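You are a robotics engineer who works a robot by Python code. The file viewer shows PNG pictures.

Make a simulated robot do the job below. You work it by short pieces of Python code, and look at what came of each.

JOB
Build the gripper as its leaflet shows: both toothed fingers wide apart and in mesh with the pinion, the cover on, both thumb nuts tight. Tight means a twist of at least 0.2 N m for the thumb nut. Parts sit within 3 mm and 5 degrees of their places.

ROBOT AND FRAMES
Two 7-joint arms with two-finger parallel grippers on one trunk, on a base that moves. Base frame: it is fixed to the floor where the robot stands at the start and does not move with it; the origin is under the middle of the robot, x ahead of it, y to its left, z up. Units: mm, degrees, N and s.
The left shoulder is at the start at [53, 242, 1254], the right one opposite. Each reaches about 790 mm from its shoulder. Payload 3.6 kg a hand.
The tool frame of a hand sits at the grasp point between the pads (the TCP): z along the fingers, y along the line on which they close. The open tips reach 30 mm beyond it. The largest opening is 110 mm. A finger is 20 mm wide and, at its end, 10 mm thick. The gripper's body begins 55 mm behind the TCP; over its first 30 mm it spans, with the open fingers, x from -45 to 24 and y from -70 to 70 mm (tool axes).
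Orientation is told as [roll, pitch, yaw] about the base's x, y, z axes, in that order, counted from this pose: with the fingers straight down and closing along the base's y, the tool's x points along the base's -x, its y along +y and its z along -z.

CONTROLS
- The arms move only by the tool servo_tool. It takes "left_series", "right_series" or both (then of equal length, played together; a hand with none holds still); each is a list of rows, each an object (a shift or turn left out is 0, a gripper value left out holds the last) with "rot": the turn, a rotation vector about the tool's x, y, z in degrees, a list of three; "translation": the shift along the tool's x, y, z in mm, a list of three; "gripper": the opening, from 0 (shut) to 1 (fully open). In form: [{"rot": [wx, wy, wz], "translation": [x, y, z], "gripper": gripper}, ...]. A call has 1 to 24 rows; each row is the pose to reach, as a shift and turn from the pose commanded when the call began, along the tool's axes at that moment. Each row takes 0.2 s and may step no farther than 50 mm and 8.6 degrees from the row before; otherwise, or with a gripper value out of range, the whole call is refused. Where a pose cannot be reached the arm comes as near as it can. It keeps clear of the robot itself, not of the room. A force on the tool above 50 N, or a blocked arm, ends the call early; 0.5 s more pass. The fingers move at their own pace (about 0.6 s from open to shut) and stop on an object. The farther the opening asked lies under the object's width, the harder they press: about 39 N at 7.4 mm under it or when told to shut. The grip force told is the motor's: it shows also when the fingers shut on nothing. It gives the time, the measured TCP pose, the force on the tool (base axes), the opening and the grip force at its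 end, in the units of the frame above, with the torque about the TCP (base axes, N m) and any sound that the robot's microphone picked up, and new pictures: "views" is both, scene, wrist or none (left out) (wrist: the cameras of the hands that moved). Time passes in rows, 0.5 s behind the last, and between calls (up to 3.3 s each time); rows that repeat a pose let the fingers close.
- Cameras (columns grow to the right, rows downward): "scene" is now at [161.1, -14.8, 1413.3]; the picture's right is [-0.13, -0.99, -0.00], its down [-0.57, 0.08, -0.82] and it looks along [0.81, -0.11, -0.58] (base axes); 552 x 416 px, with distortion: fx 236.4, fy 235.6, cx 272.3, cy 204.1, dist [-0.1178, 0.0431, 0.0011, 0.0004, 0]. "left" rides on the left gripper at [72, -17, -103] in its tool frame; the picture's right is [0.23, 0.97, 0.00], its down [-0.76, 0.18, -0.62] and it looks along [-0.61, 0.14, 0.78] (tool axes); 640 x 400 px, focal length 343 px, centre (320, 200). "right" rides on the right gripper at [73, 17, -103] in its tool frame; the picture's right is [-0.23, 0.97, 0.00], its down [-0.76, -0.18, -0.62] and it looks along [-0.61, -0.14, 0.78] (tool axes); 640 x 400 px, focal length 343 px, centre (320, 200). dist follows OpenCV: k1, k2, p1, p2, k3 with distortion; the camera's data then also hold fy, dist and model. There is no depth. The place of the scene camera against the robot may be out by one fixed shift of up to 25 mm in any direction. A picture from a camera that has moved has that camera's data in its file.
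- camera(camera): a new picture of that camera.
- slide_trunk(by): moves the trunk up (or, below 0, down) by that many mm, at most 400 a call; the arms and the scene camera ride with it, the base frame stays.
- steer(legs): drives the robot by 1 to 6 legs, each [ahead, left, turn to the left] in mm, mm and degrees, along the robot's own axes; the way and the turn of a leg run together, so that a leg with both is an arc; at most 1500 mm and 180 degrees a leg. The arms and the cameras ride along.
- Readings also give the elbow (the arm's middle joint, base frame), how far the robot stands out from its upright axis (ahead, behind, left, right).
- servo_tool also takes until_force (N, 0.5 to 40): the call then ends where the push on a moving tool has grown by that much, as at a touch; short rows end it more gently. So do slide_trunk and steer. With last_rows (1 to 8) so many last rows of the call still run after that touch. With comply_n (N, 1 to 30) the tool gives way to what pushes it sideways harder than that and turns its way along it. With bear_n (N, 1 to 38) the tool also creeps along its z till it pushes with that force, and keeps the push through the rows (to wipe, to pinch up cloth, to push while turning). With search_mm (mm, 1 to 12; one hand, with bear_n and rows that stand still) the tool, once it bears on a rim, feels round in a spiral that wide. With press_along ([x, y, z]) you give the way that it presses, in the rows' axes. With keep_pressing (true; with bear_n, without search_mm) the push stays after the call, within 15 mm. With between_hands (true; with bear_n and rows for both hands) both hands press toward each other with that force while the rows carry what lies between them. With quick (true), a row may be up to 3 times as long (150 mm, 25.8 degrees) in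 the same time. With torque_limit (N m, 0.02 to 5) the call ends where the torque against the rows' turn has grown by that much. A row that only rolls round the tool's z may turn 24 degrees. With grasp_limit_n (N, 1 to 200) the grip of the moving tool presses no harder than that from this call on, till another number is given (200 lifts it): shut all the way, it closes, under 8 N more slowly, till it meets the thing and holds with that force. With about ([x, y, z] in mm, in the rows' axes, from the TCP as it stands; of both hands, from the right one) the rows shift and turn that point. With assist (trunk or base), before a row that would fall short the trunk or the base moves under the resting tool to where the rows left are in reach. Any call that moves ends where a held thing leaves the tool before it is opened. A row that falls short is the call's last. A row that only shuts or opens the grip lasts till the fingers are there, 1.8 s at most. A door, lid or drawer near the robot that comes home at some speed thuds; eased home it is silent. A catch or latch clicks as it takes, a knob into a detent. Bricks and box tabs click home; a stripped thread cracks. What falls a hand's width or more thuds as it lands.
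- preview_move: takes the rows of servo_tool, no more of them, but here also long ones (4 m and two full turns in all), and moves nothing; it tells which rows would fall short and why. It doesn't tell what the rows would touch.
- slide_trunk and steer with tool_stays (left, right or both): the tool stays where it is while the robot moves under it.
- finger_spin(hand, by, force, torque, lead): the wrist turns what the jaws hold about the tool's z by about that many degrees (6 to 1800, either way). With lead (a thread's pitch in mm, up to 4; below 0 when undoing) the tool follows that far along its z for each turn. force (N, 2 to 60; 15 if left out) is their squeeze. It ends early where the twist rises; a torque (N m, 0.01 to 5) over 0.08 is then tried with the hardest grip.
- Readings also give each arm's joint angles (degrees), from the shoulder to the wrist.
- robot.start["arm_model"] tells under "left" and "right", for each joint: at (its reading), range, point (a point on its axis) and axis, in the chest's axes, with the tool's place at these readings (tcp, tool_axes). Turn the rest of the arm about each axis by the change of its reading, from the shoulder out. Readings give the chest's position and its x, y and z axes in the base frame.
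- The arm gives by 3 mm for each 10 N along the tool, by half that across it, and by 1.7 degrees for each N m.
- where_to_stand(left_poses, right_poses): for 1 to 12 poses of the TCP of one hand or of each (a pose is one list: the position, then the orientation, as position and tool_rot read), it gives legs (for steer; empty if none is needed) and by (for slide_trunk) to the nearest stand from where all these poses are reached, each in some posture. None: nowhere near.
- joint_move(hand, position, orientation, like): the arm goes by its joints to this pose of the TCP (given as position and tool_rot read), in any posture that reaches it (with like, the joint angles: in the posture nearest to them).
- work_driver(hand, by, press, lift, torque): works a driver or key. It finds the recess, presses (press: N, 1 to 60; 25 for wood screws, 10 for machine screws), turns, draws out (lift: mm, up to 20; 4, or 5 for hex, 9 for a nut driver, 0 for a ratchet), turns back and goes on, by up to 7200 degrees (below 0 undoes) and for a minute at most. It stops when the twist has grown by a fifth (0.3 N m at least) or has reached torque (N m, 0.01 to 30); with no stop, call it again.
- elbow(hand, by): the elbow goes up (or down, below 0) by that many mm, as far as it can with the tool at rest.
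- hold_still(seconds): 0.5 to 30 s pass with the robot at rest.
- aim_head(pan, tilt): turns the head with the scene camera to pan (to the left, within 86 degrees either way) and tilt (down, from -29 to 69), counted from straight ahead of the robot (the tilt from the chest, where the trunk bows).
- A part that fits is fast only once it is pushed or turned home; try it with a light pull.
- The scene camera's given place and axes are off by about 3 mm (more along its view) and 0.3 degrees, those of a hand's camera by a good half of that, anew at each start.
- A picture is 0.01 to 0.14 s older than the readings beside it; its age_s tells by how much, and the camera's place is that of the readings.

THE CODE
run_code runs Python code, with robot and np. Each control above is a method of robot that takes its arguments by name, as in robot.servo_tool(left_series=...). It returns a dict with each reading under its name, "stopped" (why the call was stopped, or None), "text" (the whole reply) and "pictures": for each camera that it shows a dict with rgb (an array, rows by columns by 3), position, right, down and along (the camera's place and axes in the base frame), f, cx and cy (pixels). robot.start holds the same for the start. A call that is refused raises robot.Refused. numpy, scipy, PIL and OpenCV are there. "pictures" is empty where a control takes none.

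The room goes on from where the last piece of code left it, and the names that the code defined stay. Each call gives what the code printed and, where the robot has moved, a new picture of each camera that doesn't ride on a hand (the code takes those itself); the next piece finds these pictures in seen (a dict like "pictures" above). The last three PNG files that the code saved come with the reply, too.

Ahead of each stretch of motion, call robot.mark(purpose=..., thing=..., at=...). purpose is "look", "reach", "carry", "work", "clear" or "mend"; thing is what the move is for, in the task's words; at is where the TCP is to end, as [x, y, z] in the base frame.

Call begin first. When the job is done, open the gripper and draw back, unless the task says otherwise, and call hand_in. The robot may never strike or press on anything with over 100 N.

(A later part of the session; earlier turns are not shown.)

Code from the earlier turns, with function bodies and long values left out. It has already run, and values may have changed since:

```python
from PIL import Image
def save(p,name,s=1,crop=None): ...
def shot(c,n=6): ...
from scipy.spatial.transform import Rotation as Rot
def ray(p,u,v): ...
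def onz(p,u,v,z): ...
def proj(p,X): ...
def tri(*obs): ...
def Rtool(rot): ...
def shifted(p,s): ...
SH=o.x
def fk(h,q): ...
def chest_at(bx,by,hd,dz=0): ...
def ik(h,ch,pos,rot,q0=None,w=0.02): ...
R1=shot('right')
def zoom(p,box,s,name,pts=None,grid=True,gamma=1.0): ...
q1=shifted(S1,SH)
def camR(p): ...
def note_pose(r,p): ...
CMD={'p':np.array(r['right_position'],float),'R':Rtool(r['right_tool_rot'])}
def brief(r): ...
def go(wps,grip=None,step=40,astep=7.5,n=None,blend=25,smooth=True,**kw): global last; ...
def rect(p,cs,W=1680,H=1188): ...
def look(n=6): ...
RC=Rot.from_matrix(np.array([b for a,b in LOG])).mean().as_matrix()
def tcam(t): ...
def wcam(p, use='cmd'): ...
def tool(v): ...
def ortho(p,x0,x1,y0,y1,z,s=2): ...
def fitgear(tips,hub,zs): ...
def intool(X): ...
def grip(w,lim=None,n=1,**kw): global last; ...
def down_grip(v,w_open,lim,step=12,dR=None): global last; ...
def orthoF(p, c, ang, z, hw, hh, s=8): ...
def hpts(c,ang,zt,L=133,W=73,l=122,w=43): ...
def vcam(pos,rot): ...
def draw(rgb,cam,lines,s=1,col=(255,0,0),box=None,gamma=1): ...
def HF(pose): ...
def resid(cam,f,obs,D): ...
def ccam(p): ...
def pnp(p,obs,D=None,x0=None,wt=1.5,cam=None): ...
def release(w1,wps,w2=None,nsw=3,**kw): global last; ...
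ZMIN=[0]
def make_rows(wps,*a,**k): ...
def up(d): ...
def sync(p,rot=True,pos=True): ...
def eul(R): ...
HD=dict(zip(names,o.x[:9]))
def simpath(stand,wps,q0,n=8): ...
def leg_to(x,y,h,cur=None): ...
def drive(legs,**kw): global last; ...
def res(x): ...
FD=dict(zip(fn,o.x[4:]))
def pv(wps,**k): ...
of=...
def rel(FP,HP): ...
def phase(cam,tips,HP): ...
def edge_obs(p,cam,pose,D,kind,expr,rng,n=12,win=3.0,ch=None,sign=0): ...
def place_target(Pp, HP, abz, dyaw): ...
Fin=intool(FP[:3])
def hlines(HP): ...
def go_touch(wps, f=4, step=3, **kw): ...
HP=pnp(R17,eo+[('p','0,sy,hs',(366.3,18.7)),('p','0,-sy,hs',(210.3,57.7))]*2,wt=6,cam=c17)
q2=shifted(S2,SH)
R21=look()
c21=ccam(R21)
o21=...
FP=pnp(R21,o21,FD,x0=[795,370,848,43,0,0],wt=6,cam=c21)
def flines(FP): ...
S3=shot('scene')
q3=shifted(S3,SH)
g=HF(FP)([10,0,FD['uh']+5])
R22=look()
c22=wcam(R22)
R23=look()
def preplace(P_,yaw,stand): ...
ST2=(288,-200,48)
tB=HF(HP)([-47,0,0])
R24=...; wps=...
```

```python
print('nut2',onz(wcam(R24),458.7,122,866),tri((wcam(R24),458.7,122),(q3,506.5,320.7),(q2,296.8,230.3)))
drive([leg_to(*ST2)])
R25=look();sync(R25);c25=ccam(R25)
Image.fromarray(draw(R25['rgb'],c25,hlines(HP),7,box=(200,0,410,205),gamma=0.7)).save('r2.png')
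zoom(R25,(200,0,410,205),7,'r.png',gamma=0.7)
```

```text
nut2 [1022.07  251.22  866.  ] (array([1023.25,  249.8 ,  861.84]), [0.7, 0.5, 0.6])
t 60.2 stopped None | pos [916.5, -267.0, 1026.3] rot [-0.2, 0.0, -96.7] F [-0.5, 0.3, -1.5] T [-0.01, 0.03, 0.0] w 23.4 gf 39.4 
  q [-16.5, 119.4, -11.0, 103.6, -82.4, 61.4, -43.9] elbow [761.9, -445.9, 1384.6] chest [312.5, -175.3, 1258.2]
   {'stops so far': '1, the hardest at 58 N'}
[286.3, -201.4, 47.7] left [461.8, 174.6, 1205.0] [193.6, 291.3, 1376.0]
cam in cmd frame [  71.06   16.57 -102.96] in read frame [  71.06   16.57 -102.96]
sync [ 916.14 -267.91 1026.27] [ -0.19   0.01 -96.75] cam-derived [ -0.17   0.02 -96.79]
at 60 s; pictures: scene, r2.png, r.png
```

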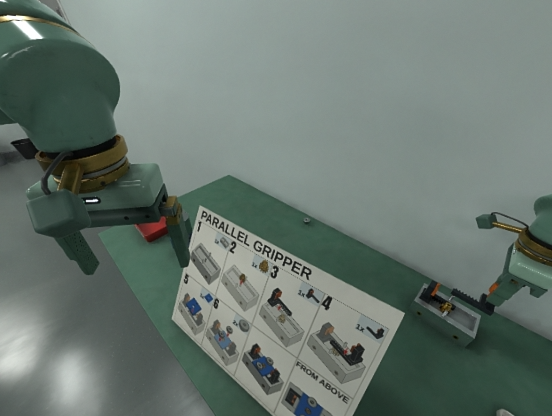

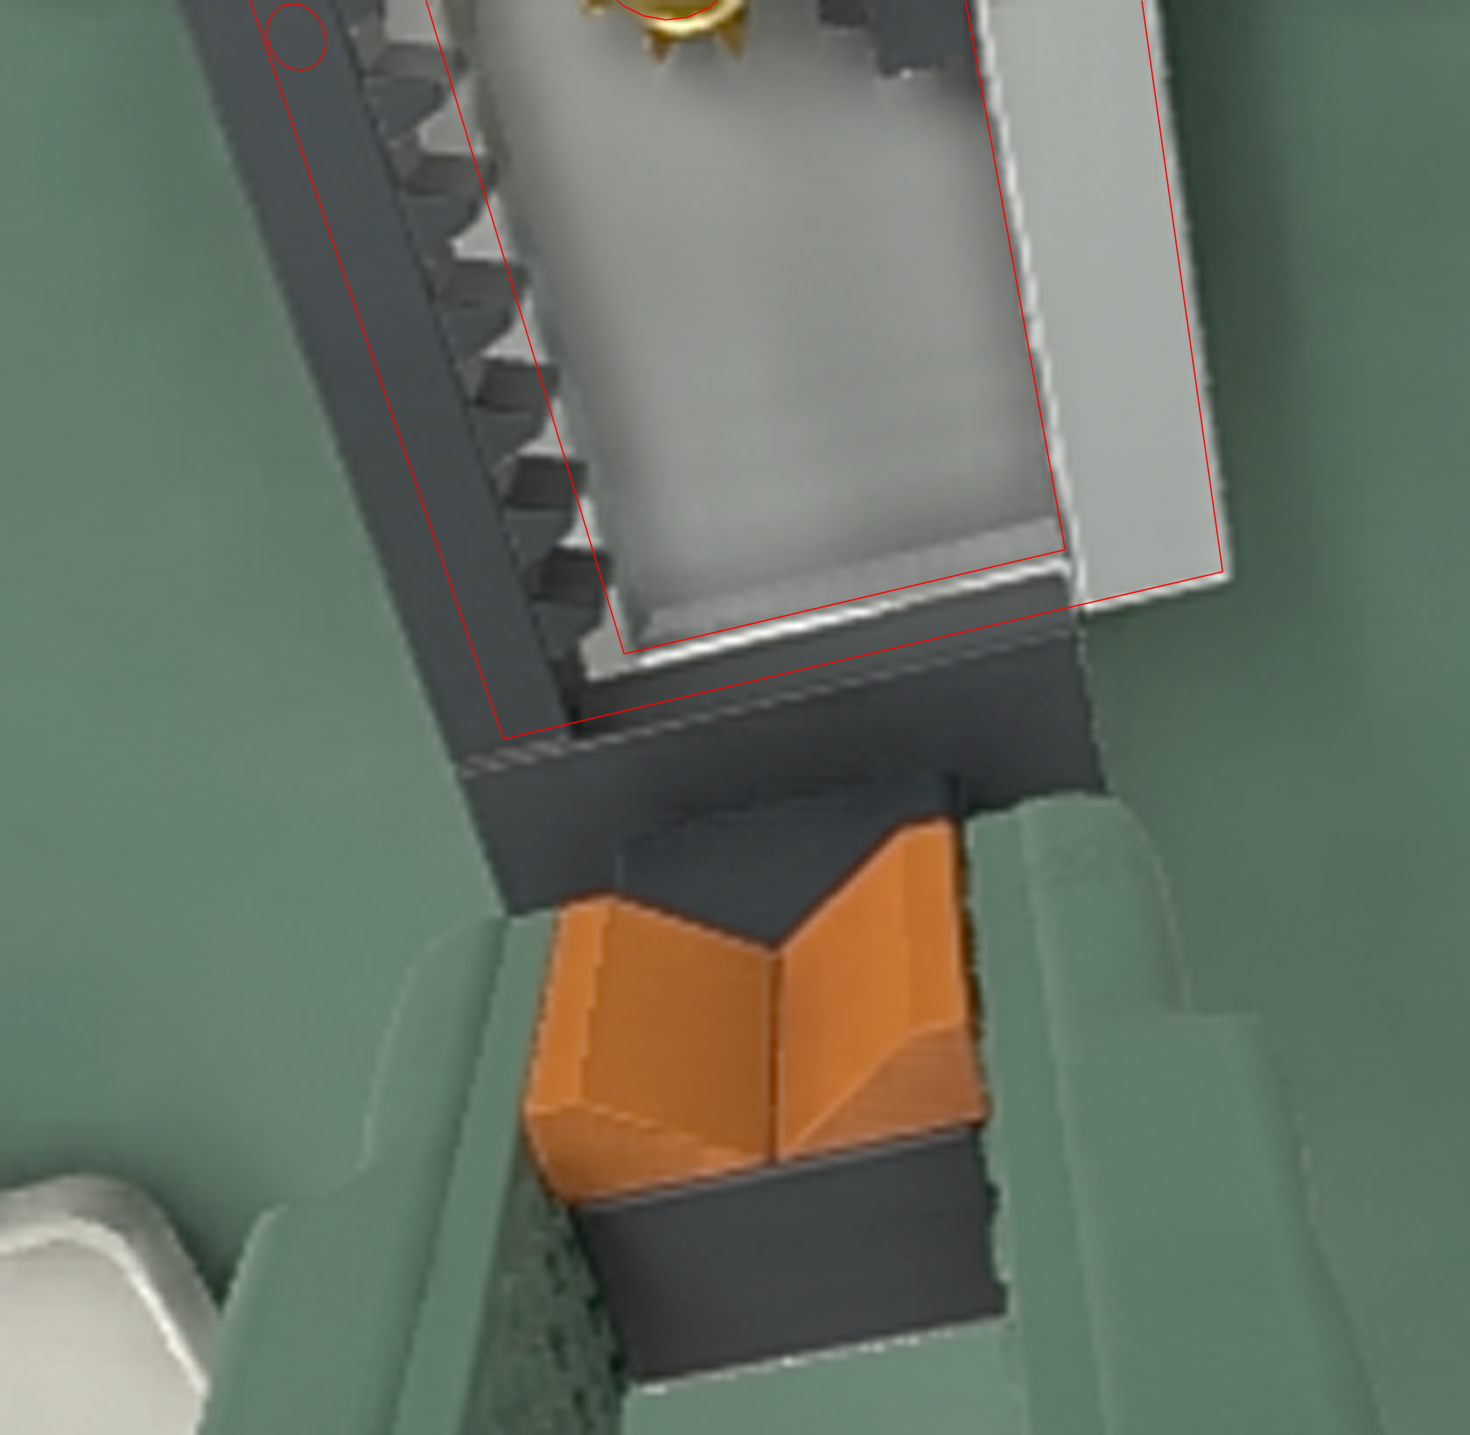

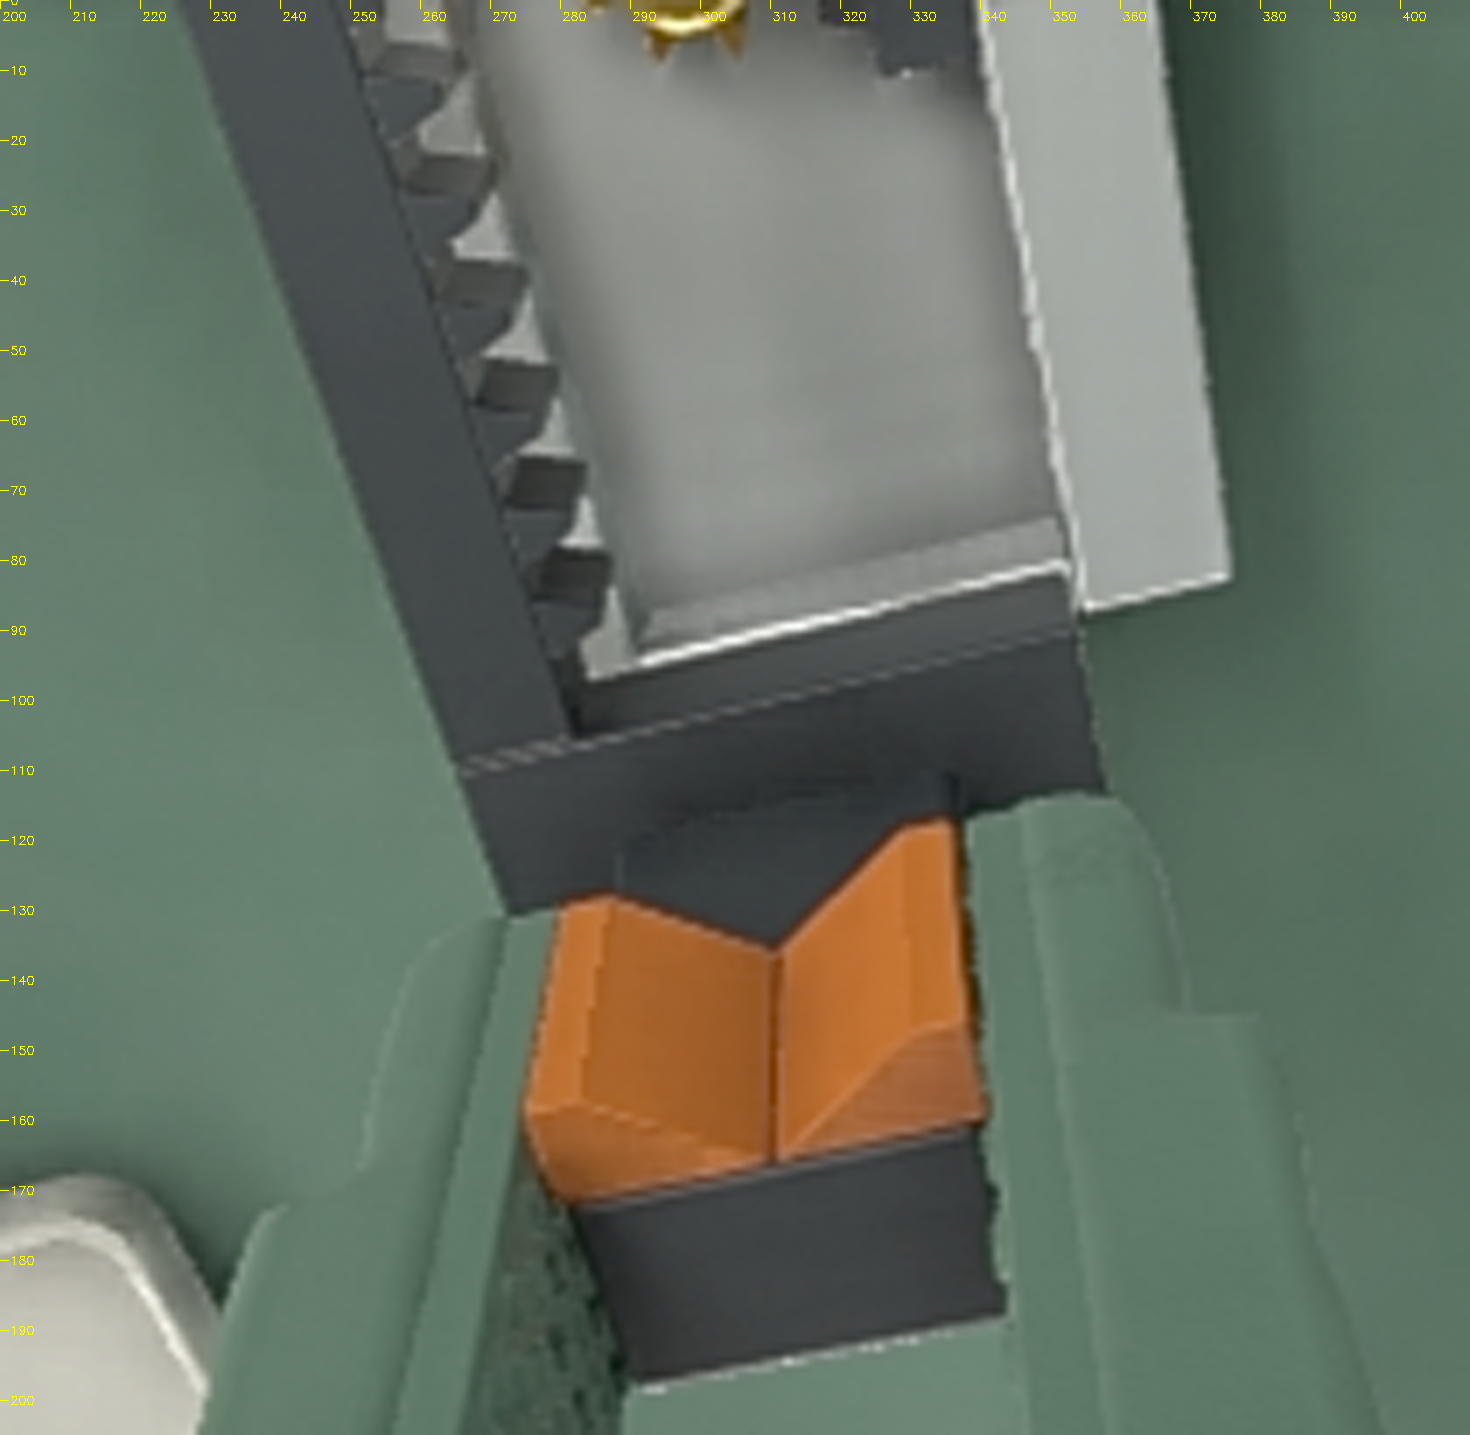

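```python
HB=HP.copy();HB[3]+=180;HB[4:]=0
o25=[('a','0,W/2,0',(365.3,0)),('p','L/2,W/2,0',(376,82.7)),('b','L/2,0,0',(355,87.7)),('a','0,w/2,0',(339.6,0)),('p','l/2,w/2,0',(352.5,79.4)),('p','l/2,-w/2,0',(290.8,94.3)),('p','l/2,-w/2,-d',(292,87.7)),('a','0,-w/2,0',(263.3,0))]
HB=pnp(R25,o25,x0=HB,wt=6,cam=c25)
of2=[('p','bl,bw/2,bh',(264.9,110.2)),('p','bl,-bw/2,bh',(354,89.6)),('p','bl,-bw/2,0',(352.2,81.3)),('p','bl,ri,0',(283.7,97.3)),('a','0,-bw/2,bh',(358,113)),('p','u0,uw/2,uh',(290.5,198.3)),('b','u0,0,uh',(343,187.9)),('p','u1,0,uh',(310.3,166)),('p','30.55,8.4,0',(287.2,79.7)),('p','55.7,8.4,0',(270.6,23.6))]
FP=pnp(R25,of2,FD,x0=[*tool(Fin),83.3,0,0],wt=4,cam=c25)
ef2=edge_obs(R25,c25,FP,FD,'a','0,bw/2,bh',(14,58))
FP=pnp(R25,ef2+of2,FD,x0=FP,wt=1,cam=c25)
FP=pnp(R25,ef2+of2,FD,x0=FP,wt=4,cam=c25);rel(FP,HB);Fin2=intool(FP[:3]);print(Fin2)
dy=-((FP[3]-HB[3]+90)%180-90)
p_,R_=place_target(FP,HB,[58.7,0,4.5],float(np.clip(dy,-0.6,0.6)));print(p_-CMD['p'],dy)
ZMIN[0]=940
assert np.linalg.norm((p_-CMD['p'])[:2])<5 and 955<p_[2]<966
r=go([(np.r_[p_[:2],CMD['p'][2]-35],R_),(p_,R_)],step=12,blend=5)
R26=look();c26=wcam(R26);print(eul(camR(R26)@RC.T))
Image.fromarray(draw(R26['rgb'],c26,hlines(HB),7,box=(180,0,410,200),gamma=0.7)).save('r2.png')
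```

```text
pose [ 922.33 -220.21  895.44  263.28   -0.      0.  ] rms 0.33 [-0.5 -0.3  0.2  0.2  0.2  0.9  0.2 -0.1 -0.4 -0.2  0.1 -0.1 -0.   0. ]
pose [ 914.72 -278.8   964.89   83.86    0.09    0.  ] rms 0.37 [-0.6  0.  -0.2 -0.4 -0.1 -0.6  0.1 -0.3 -0.2 -0.1  0.1  0.4 -0.5  0.
  0.7  0.2  0.5  0.6  0.4  0. ]
pose [ 914.62 -278.95  964.4    83.59    0.19   -0.11] rms 0.35 [ 0.3  0.3  0.3  0.3  0.1  0.1  0.2  0.1  0.3  0.   0.1  0.2 -0.4 -0.2
 -0.1 -0.2 -0.1 -0.5  0.3 -0.5 -0.1  0.2 -0.2  0.2 -0.1 -0.1  1.   0.1
  1.1  0.5  0.2 -0.1]
pose [ 914.7  -278.95  964.5    83.67    0.06   -0.03] rms 0.36 [ 0.2  0.3  0.3  0.2  0.1  0.1  0.2  0.1  0.3  0.   0.1  0.3 -0.3 -0.2
 -0.  -0.3  0.  -0.5  0.4 -0.4 -0.2 -0.  -0.2  0.2 -0.3 -0.1  1.   0.2
  1.1  0.6  0.3 -0.1]
back [59.23 -0.71 69.06]
tip [-15.29  -1.21  69.1 ]
dyaw 0.3875020959146127
[-11.15   0.06  61.76]
[  0.84   0.43 -64.56] -0.3875020959146127
t 62.5 stopped None | pos [917.0, -266.5, 961.5] rot [-0.2, 0.0, -97.2] F [-0.3, 0.4, -1.0] T [0.02, -0.04, 0.02] w 23.4 gf 38.7 
  q [-31.8, 115.9, -3.4, 100.4, -85.5, 53.6, -38.4] elbow [783.1, -433.5, 1346.6] chest [312.4, -174.6, 1257.6]
   {"right joints allow a turn about the tool's z of": [250.0, -130.0], 'stops so far': '1, the hardest at 58 N'}
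cam in cmd frame [  72.54   16.51 -102.54] in read frame [  71.58   16.5  -102.76]
[ -0.14   0.   -97.27]
at 62 s; pictures: scene, r2.png
```

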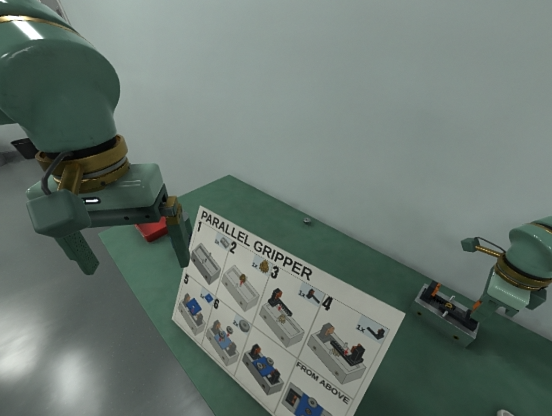

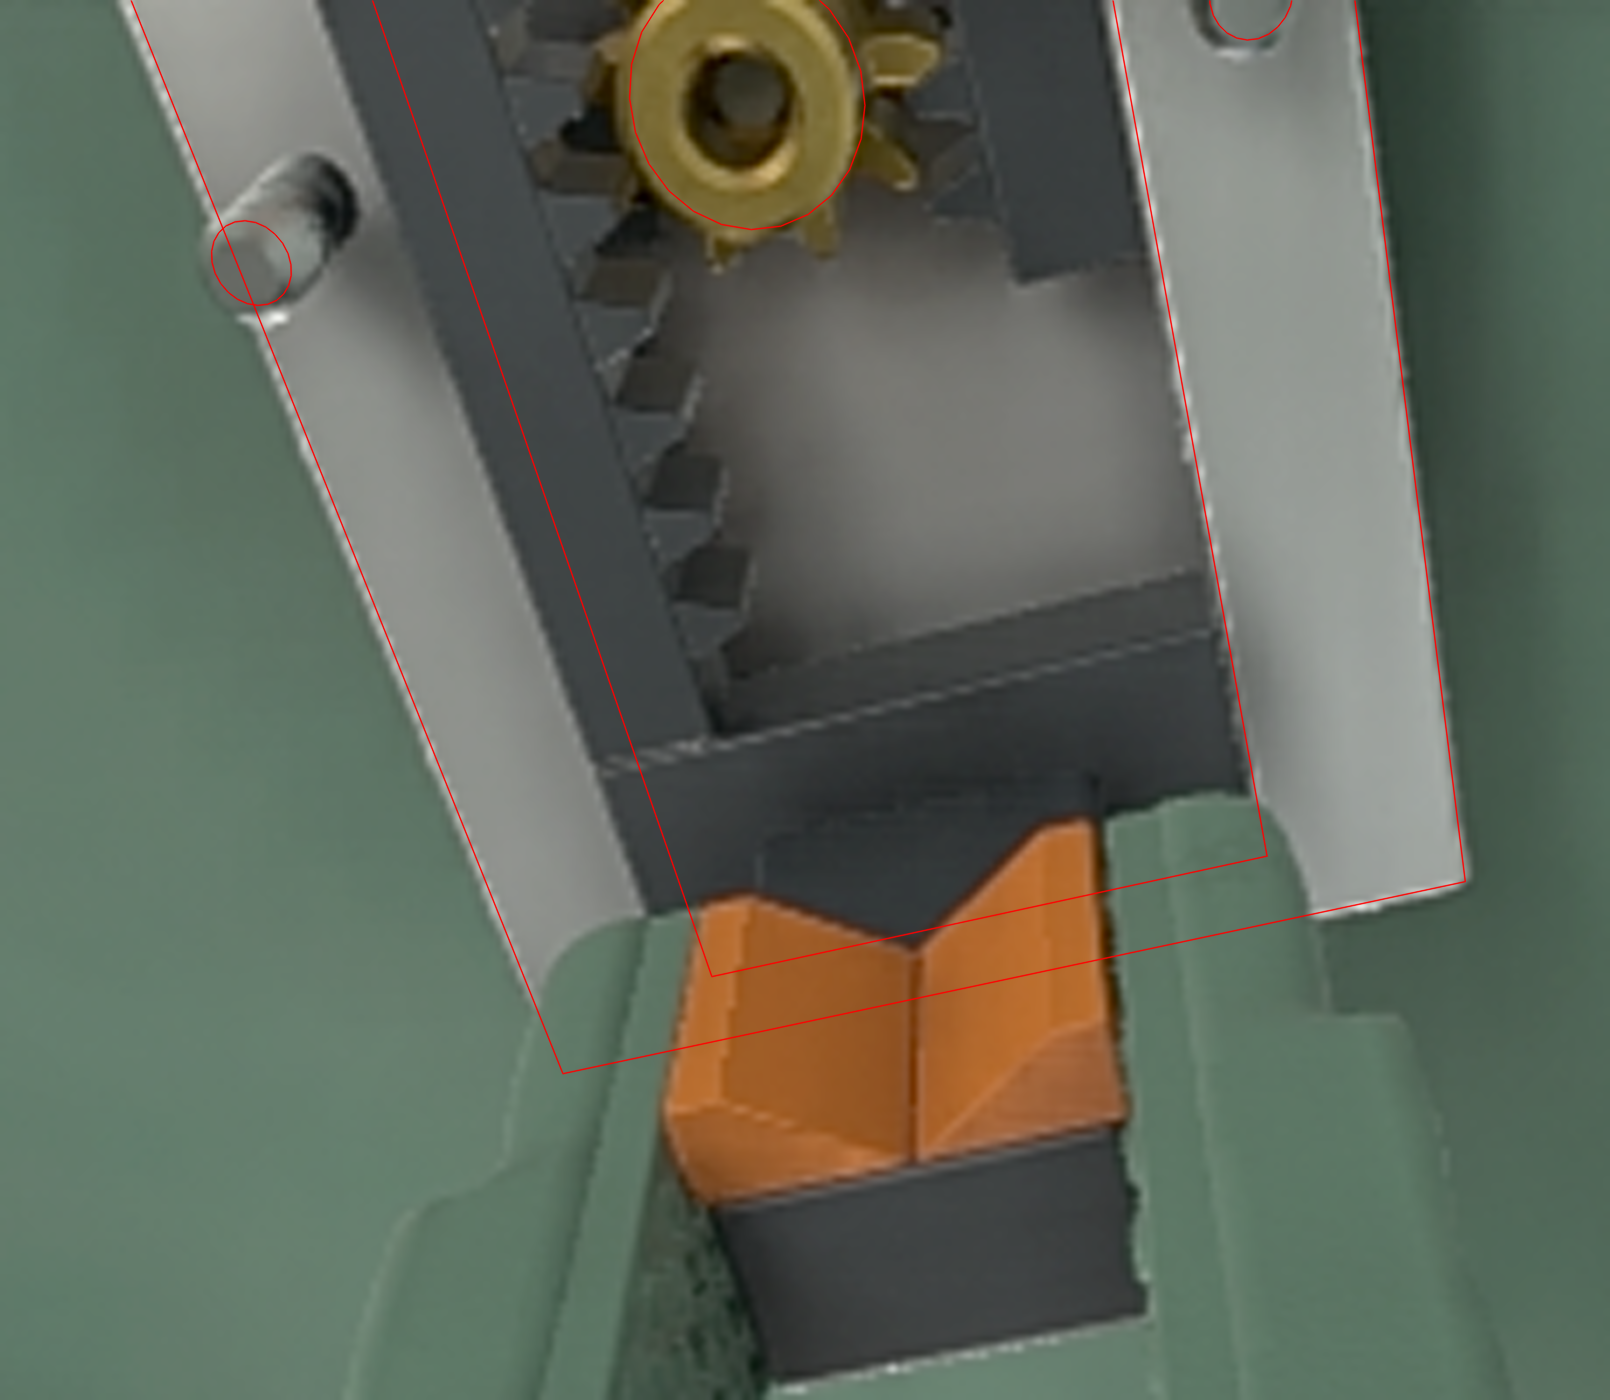

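```python
eo=edge_obs(R26,c26,HB,HD,'a','0,-W/2,0',(16,56))+edge_obs(R26,c26,HB,HD,'a','0,W/2,0',(8,63))+edge_obs(R26,c26,HB,HD,'b','L/2,0,0',(28,34),3)
HB=pnp(R26,eo+[('p','0,-sy,hs',(215.2,38.6))]*2+[('p','0,0,23-d',(285.7,15.8))],x0=HB,wt=6,cam=c26)
FP=pnp(R26,ef2+of2,FD,x0=[*tool(Fin2),83.3,0,0],wt=6,cam=c26);rel(FP,HB)
ph=phase(c26,[(180+718/7,270/7),(180+828/7,260/7),(180+913/7,187/7),(180+940/7,52/7)],HB)
print('mesh at back =',[round(55.7+np.radians(ph+18+36*k-270)*10,2) for k in (6,7,8)])
Rh=Rot.from_euler('z',HB[3],degrees=True).as_matrix();print('tip of A',Rh.T@(onz(c26,180+1018/7,285/7,HB[2]-0.6)-HB[:3]))
```

```text
pose [ 922.19 -220.17  896.84  263.43   -0.02    0.  ] rms 0.15 [ 0.2  0.1  0.1  0.1  0.1  0.1  0.2  0.1 -0.   0.   0.  -0.   0.  -0.1
 -0.  -0.   0.  -0.1 -0.   0.1  0.1 -0.1 -0.  -0.2 -0.1 -0.  -0.1 -0.4
  0.1 -0.4  0.1  0.3 -0.2 -0.1  0. ]
pose [ 915.48 -278.51  899.96   83.22    0.03   -0.01] rms 0.36 [ 0.2  0.3  0.3  0.2  0.1  0.1  0.2  0.1  0.3  0.   0.1  0.3 -0.3 -0.2
 -0.  -0.3  0.  -0.5  0.4 -0.4 -0.2 -0.  -0.2  0.2 -0.3 -0.1  1.   0.2
  1.1  0.6  0.2 -0.1]
back [58.73  0.02  3.11]
tip [-15.79   0.29   3.13]
dyaw -0.20993226054378056
pinion centre [-0.05 -0.49] phase 8.415950757020244 r 11.998436846984609
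mesh at back = [np.float64(50.89), np.float64(57.17), np.float64(63.45)]
tip of A [16.06 13.05 -0.6 ]
at 62 s; pictures: none, as the robot has not moved
```

```python
p_,R_=place_target(FP,HB,[57.5,-0.05,2.0],0.2);print(p_-CMD['p'])
r=go_touch([(p_,R_),(p_-[0,0,15.2],R_)],5,2.5)
R27=look();c27=wcam(R27)
Image.fromarray(draw(R27['rgb'],c27,hlines(HB),7,box=(180,0,410,200),gamma=0.7)).save('r2.png')
```

```text
[ 0.03  1.23 -1.11]
t 64.8 stopped stopped in row 9 (right hand): the force on the tool changed by as much as was asked; the commanded pose now lies on the row's line, as far along as the tool got | pos [917.0, -267.1, 947.0] rot [-0.4, 0.0, -96.7] F [0.1, 0.4, -0.4] T [0.01, 0.01, 0.0] w 23.4 gf 39.0 
  q [-36.1, 115.7, -0.9, 99.2, -85.5, 51.9, -38.2] elbow [787.5, -433.7, 1337.9] chest [312.3, -174.7, 1257.5]
   {"right joints allow a turn about the tool's z of": [250.0, -130.0], 'stops so far': '1, the hardest at 58 N', 'stopped in row 9 (right hand)': "the force on the tool changed by as much as was asked; the commanded pose now lies on the row's line, as far along as the tool got"}
cmd moved [  0.03   1.23 -14.5 ]
cam in cmd frame [  71.04   17.61 -102.14] in read frame [  71.81   17.43 -102.42]
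at 65 s; pictures: scene, r2.png
```

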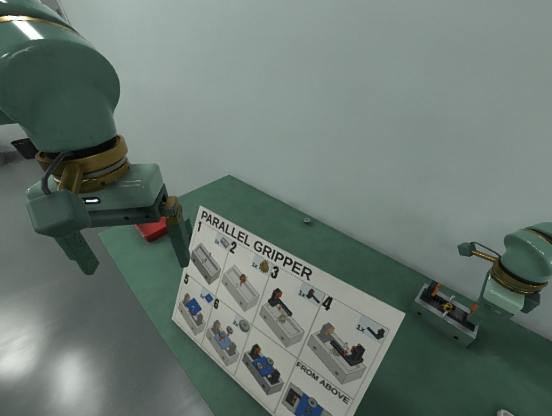

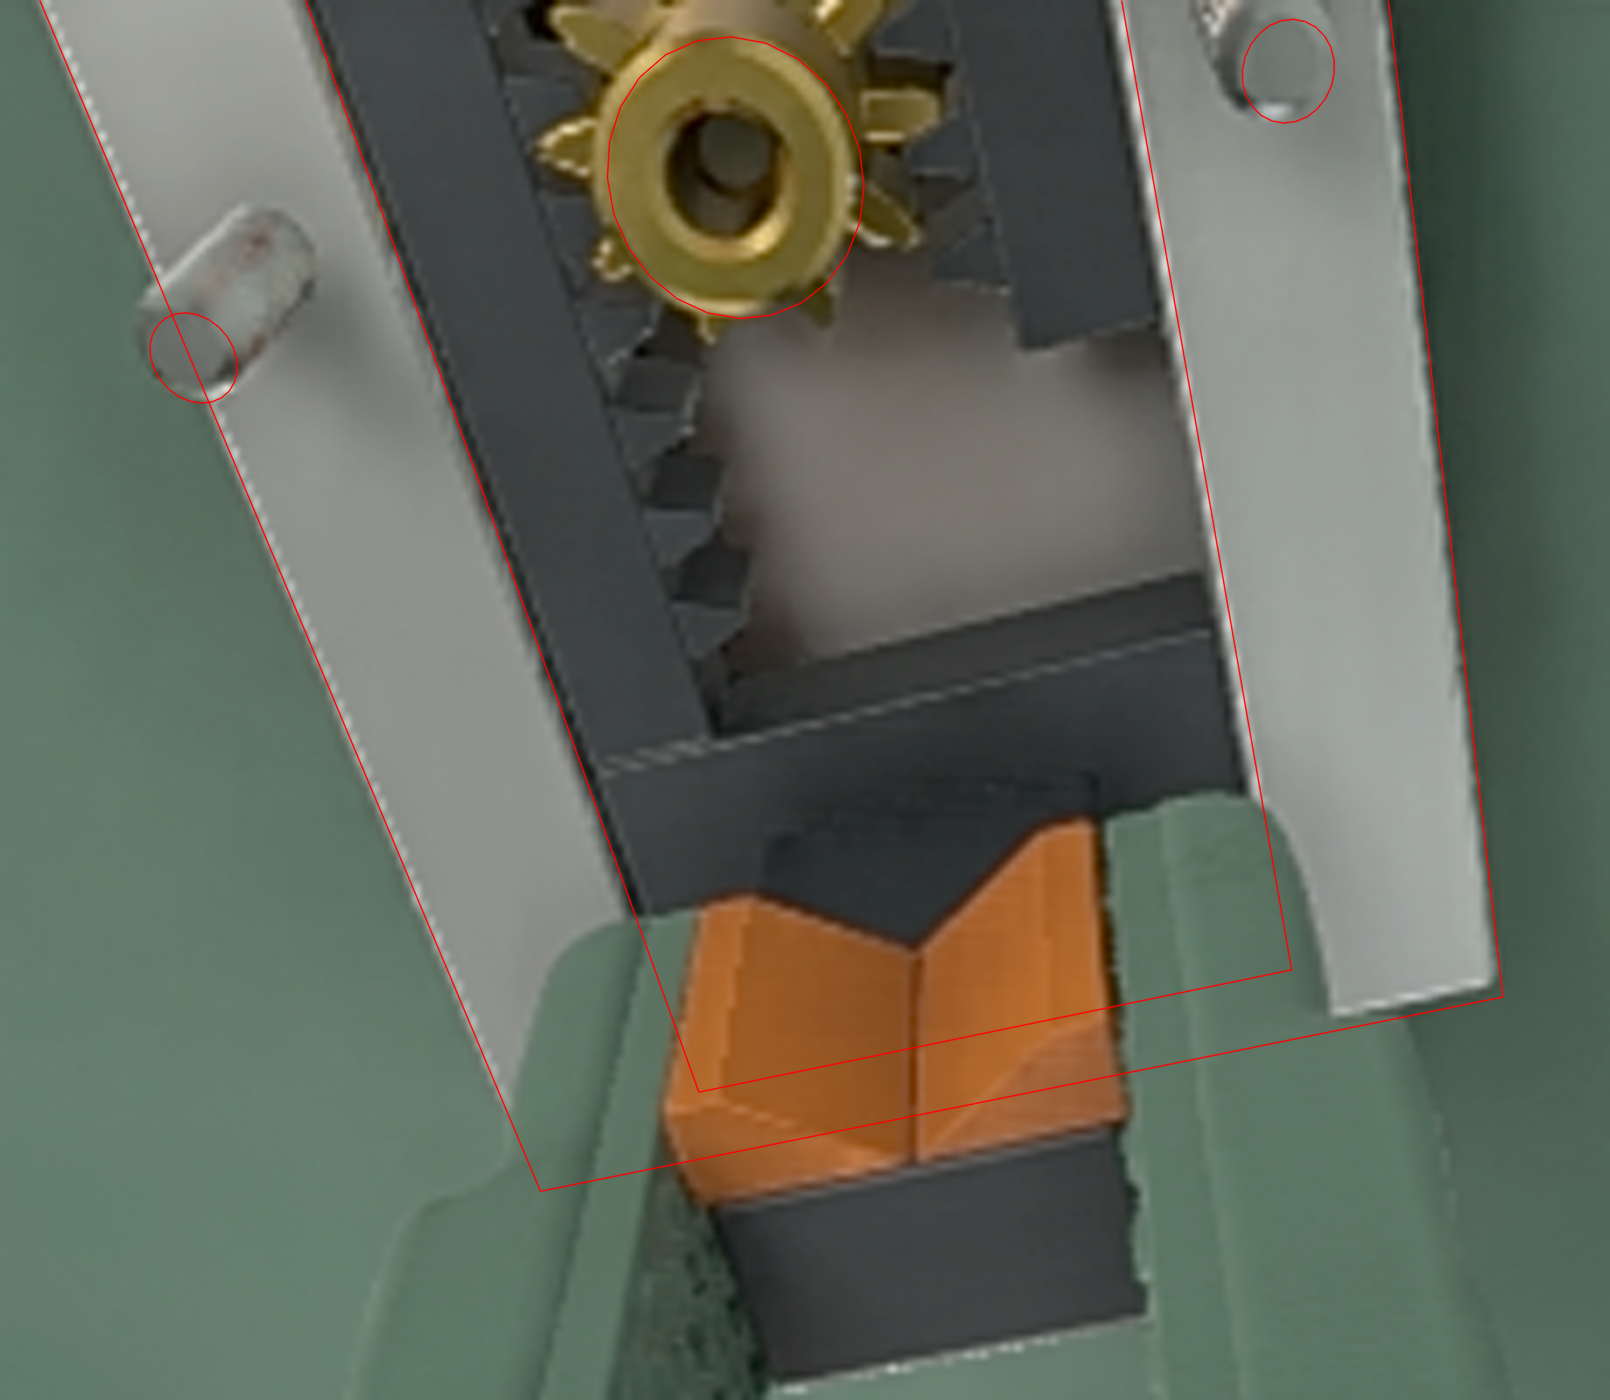

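```python
eo=edge_obs(R27,c27,HB,HD,'a','0,-W/2,0',(16,54))+edge_obs(R27,c27,HB,HD,'a','0,W/2,0',(8,63))+edge_obs(R27,c27,HB,HD,'b','L/2,0,0',(28,34),3)
HB=pnp(R27,eo+[('p','0,-sy,hs',(206.7,50)),('p','0,sy,hs',(363,8))]*2,x0=HB,wt=6,cam=c27)
FP=pnp(R27,ef2+of2,FD,x0=[*tool(Fin2),83.3,0,0],wt=6,cam=c27);rel(FP,HB)
zb=FP[2]-HB[2]
p_,R_=place_target(FP,HB,[59.8,0,zb+0.4],0);print(p_-CMD['p'])
robot.mark(purpose='work',thing='second toothed finger',at=p_.tolist())
r=go_touch([(p_,R_)],5,1.0)
R28=look();c28=wcam(R28)
Image.fromarray(draw(R28['rgb'],c28,hlines(HB),7,box=(180,0,410,200),gamma=0.7)).save('r2.png')
c1=wcam(R1,'m')
cs=[onz(c1,*uv,862) for uv in [(161,37),(204.5,63),(231.5,6.5)]];print(cs,onz(c1,195,22,862),onz(c1,185.3,45,862))
zoom(R1,(150,0,245,70),14,'r.png',gamma=0.7)
```

```text
pose [ 921.91 -219.52  896.4   263.49   -0.06    0.03] rms 0.22 [-0.1 -0.1 -0.   0.1  0.2 -0.   0.   0.3  0.1  0.1  0.2  0.2 -0.3 -0.2
  0.1 -0.1  0.   0.2 -0.  -0.1  0.   0.2  0.3  0.2 -0.3 -0.2 -0.4 -0.2
 -0.4 -0.3  0.3 -0.2 -0.4 -0.3  0.3 -0.4  0.2]
pose [ 915.49 -277.31  885.42   83.58    0.05   -0.01] rms 0.37 [ 0.2  0.3  0.2  0.2  0.1  0.1  0.2  0.1  0.3  0.   0.1  0.3 -0.3 -0.2
 -0.  -0.3  0.1 -0.5  0.4 -0.5 -0.3 -0.1 -0.2  0.2 -0.4 -0.1  1.1  0.2
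  1.1  0.6  0.3 -0.1]
back [ 58.15   0.18 -10.98]
tip [-16.37   0.07 -10.96]
dyaw 0.0870331545048657
[-0.37 -1.62  0.4 ]
t 65.8 stopped None | pos [916.4, -267.1, 947.9] rot [-0.1, 0.0, -96.9] F [0.9, 1.1, -1.2] T [0.06, -0.13, -0.09] w 23.4 gf 39.4 
  q [-35.2, 115.5, -1.8, 99.8, -86.1, 51.6, -37.5] elbow [783.7, -434.3, 1339.5] chest [312.6, -174.4, 1257.6]
   {"right joints allow a turn about the tool's z of": [250.0, -130.0], 'stops so far': '1, the hardest at 58 N'}
cmd moved [-0.37 -1.62  0.4 ]
cam in cmd frame [  73.13   15.51 -102.64] in read frame [  72.37   16.04 -102.33]
[array([ 975.23, -622.26,  862.  ]), array([ 991.29, -570.25,  862.  ]), array([ 919.65, -545.81,  862.  ])] [ 947.42 -584.45  862.  ] [ 976.34 -594.12  862.  ]
at 66 s; pictures: scene, r2.png, r.png
```

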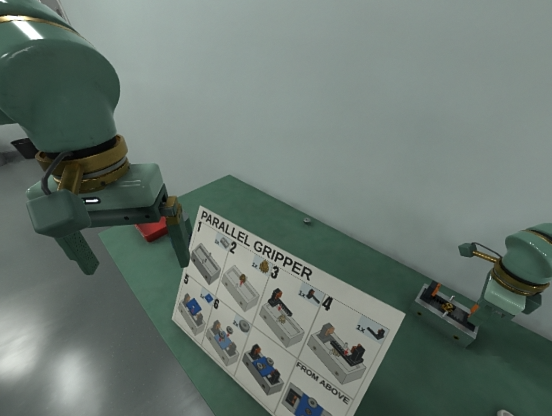

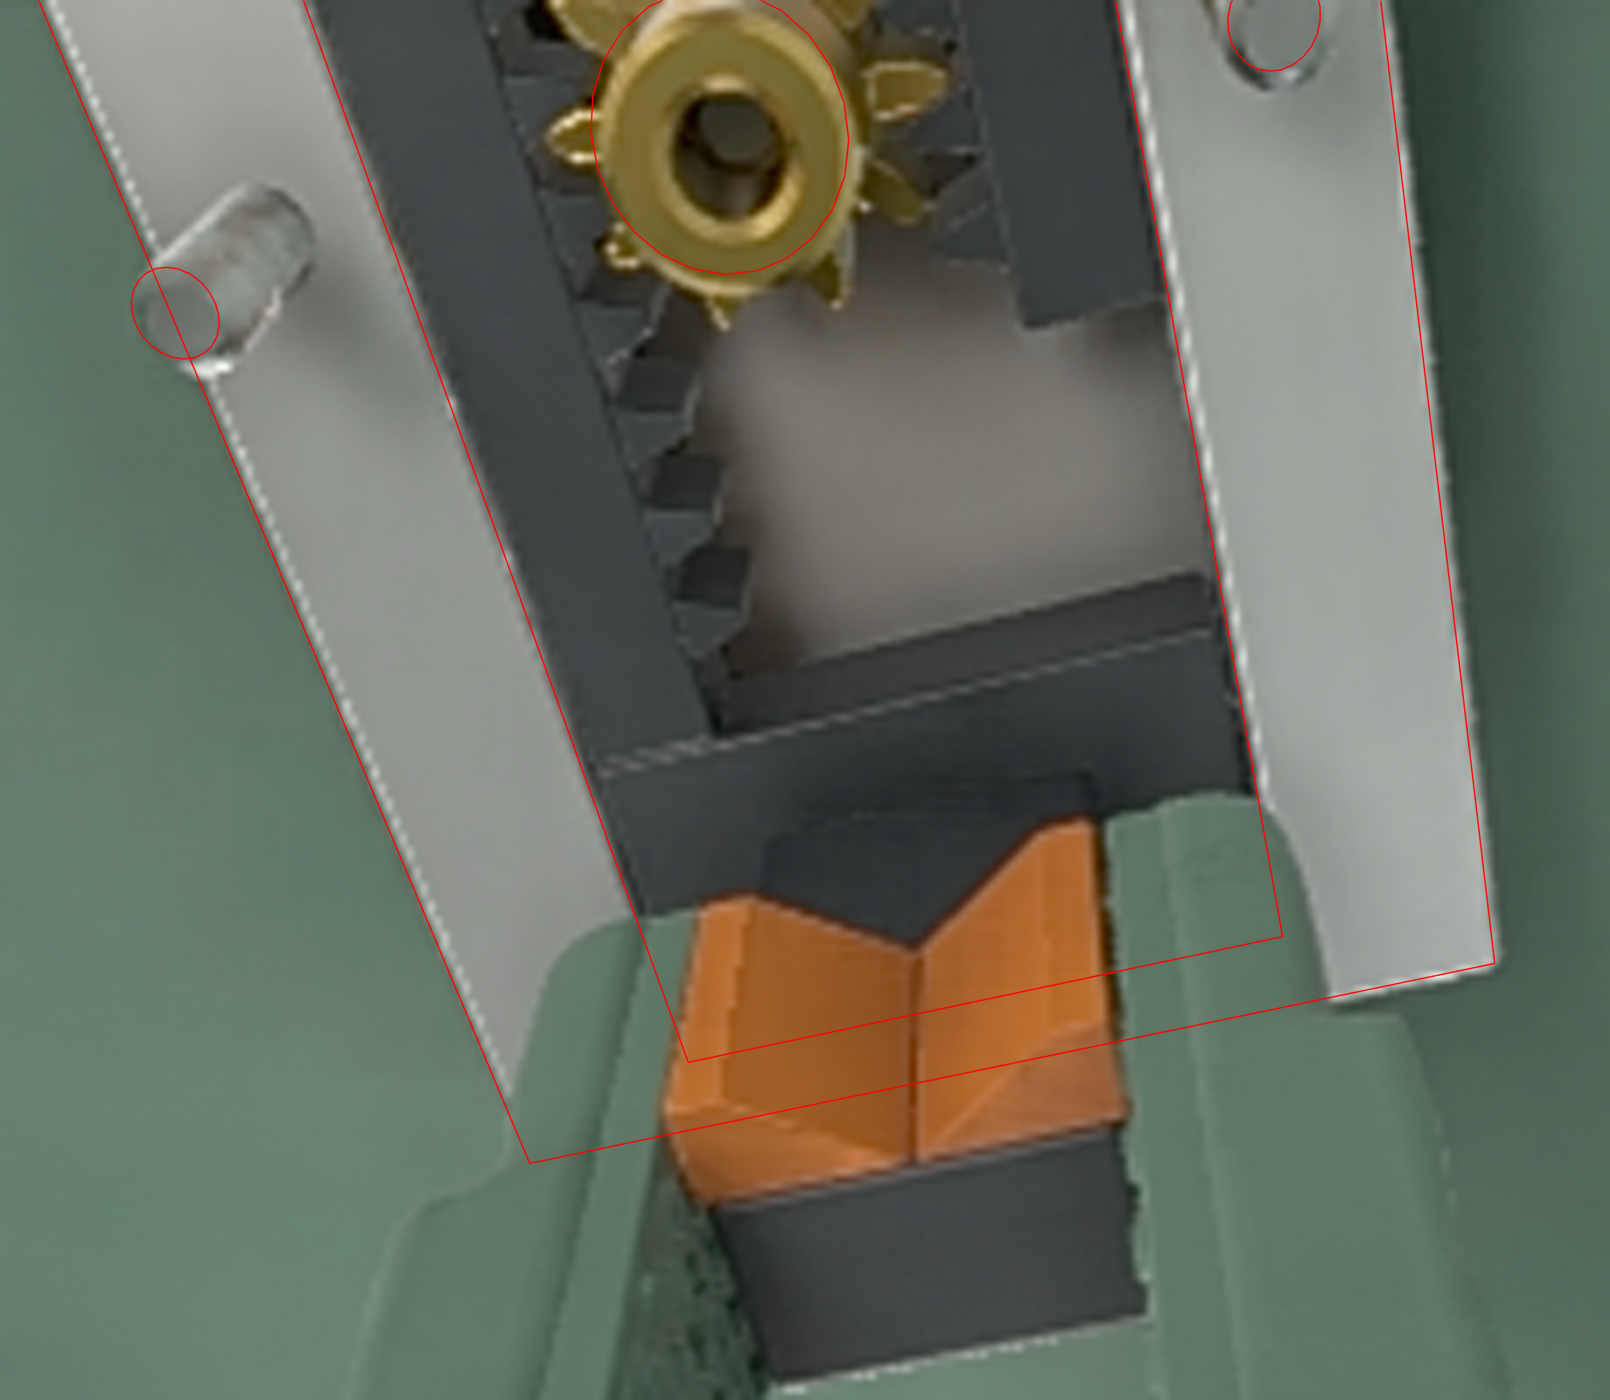

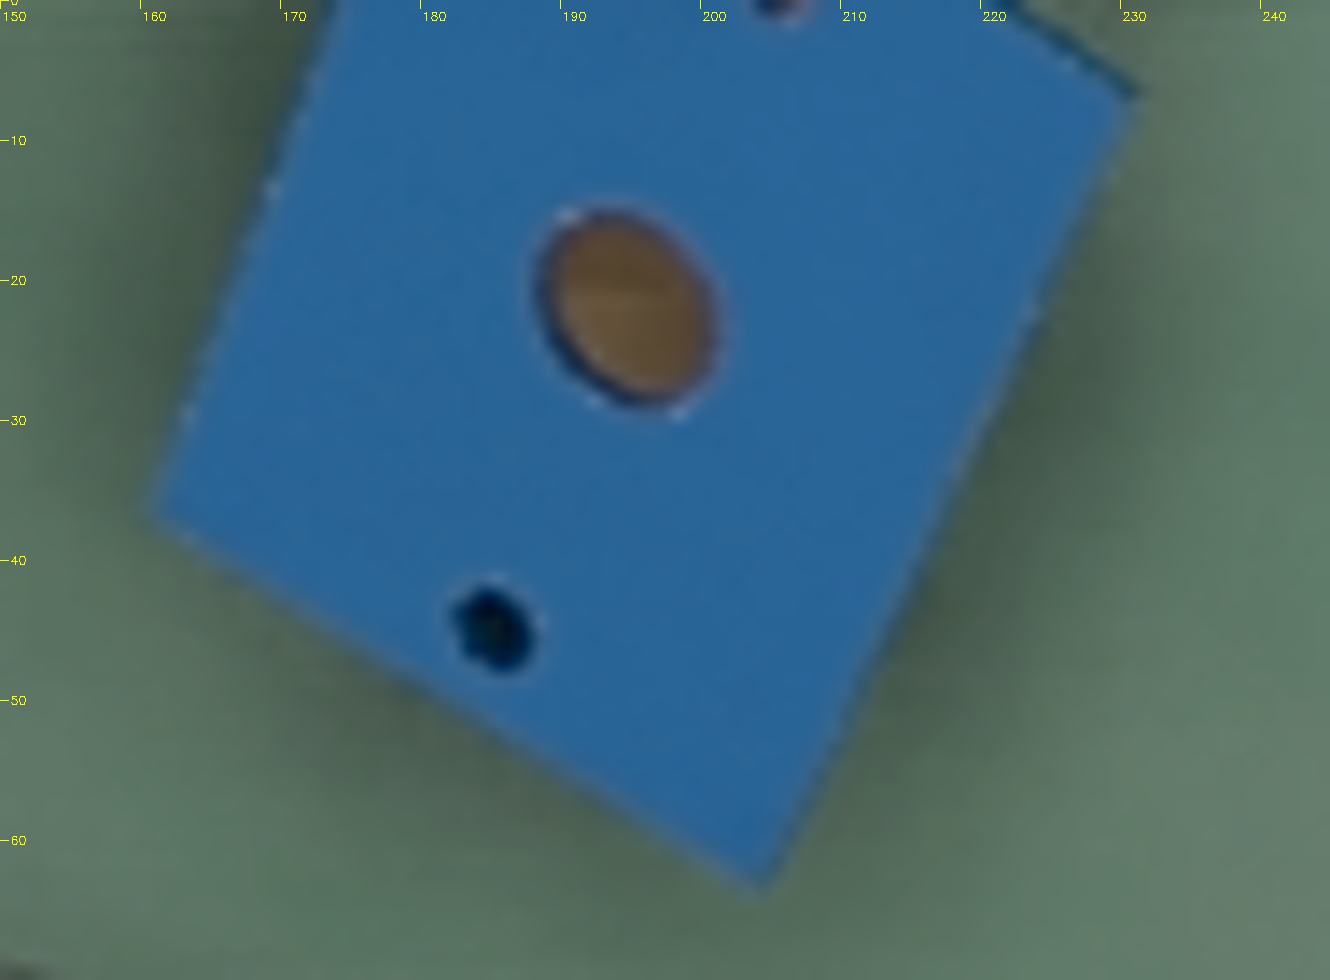

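```python
ZMIN[0]=946
end=up(60)
robot.mark(purpose='clear',thing='second toothed finger',at=end.tolist())
release(40,[(end,CMD['R'])],w2=92,nsw=2,step=25)
R29=look();c29=wcam(R29)
zoom(R29,(220,0,420,150),8,'r2.png',gamma=0.7)
zoom(S3,(190,110,320,260),8,'s.png',gamma=0.7)
zoom(R1,(0,0,160,90),8,'r.png',gamma=0.7)
print([onz(c1,*uv,848) for uv in [(70.5,43),(460,168)]])
```

```text
t 68.0 stopped None | pos [916.4, -266.9, 1007.6] rot [-0.2, -0.1, -96.9] F [0.2, 0.4, 0.3] T [-0.01, -0.02, -0.01] w 91.5 gf 0.0 
  q [-20.3, 118.0, -9.4, 102.8, -83.5, 59.2, -42.3] elbow [770.0, -447.0, 1371.2] chest [312.3, -174.6, 1257.6]
   {"right joints allow a turn about the tool's z of": [240.0, -130.0], 'stops so far': '1, the hardest at 58 N'}
cam in cmd frame [  73.53   16.37 -101.34] in read frame [  72.4    16.75 -101.49]
[array([1018.56, -734.76,  848.  ]), array([1047.34, -174.9 ,  848.  ])]
at 68 s; pictures: scene, r2.png, s.png, r.png
```

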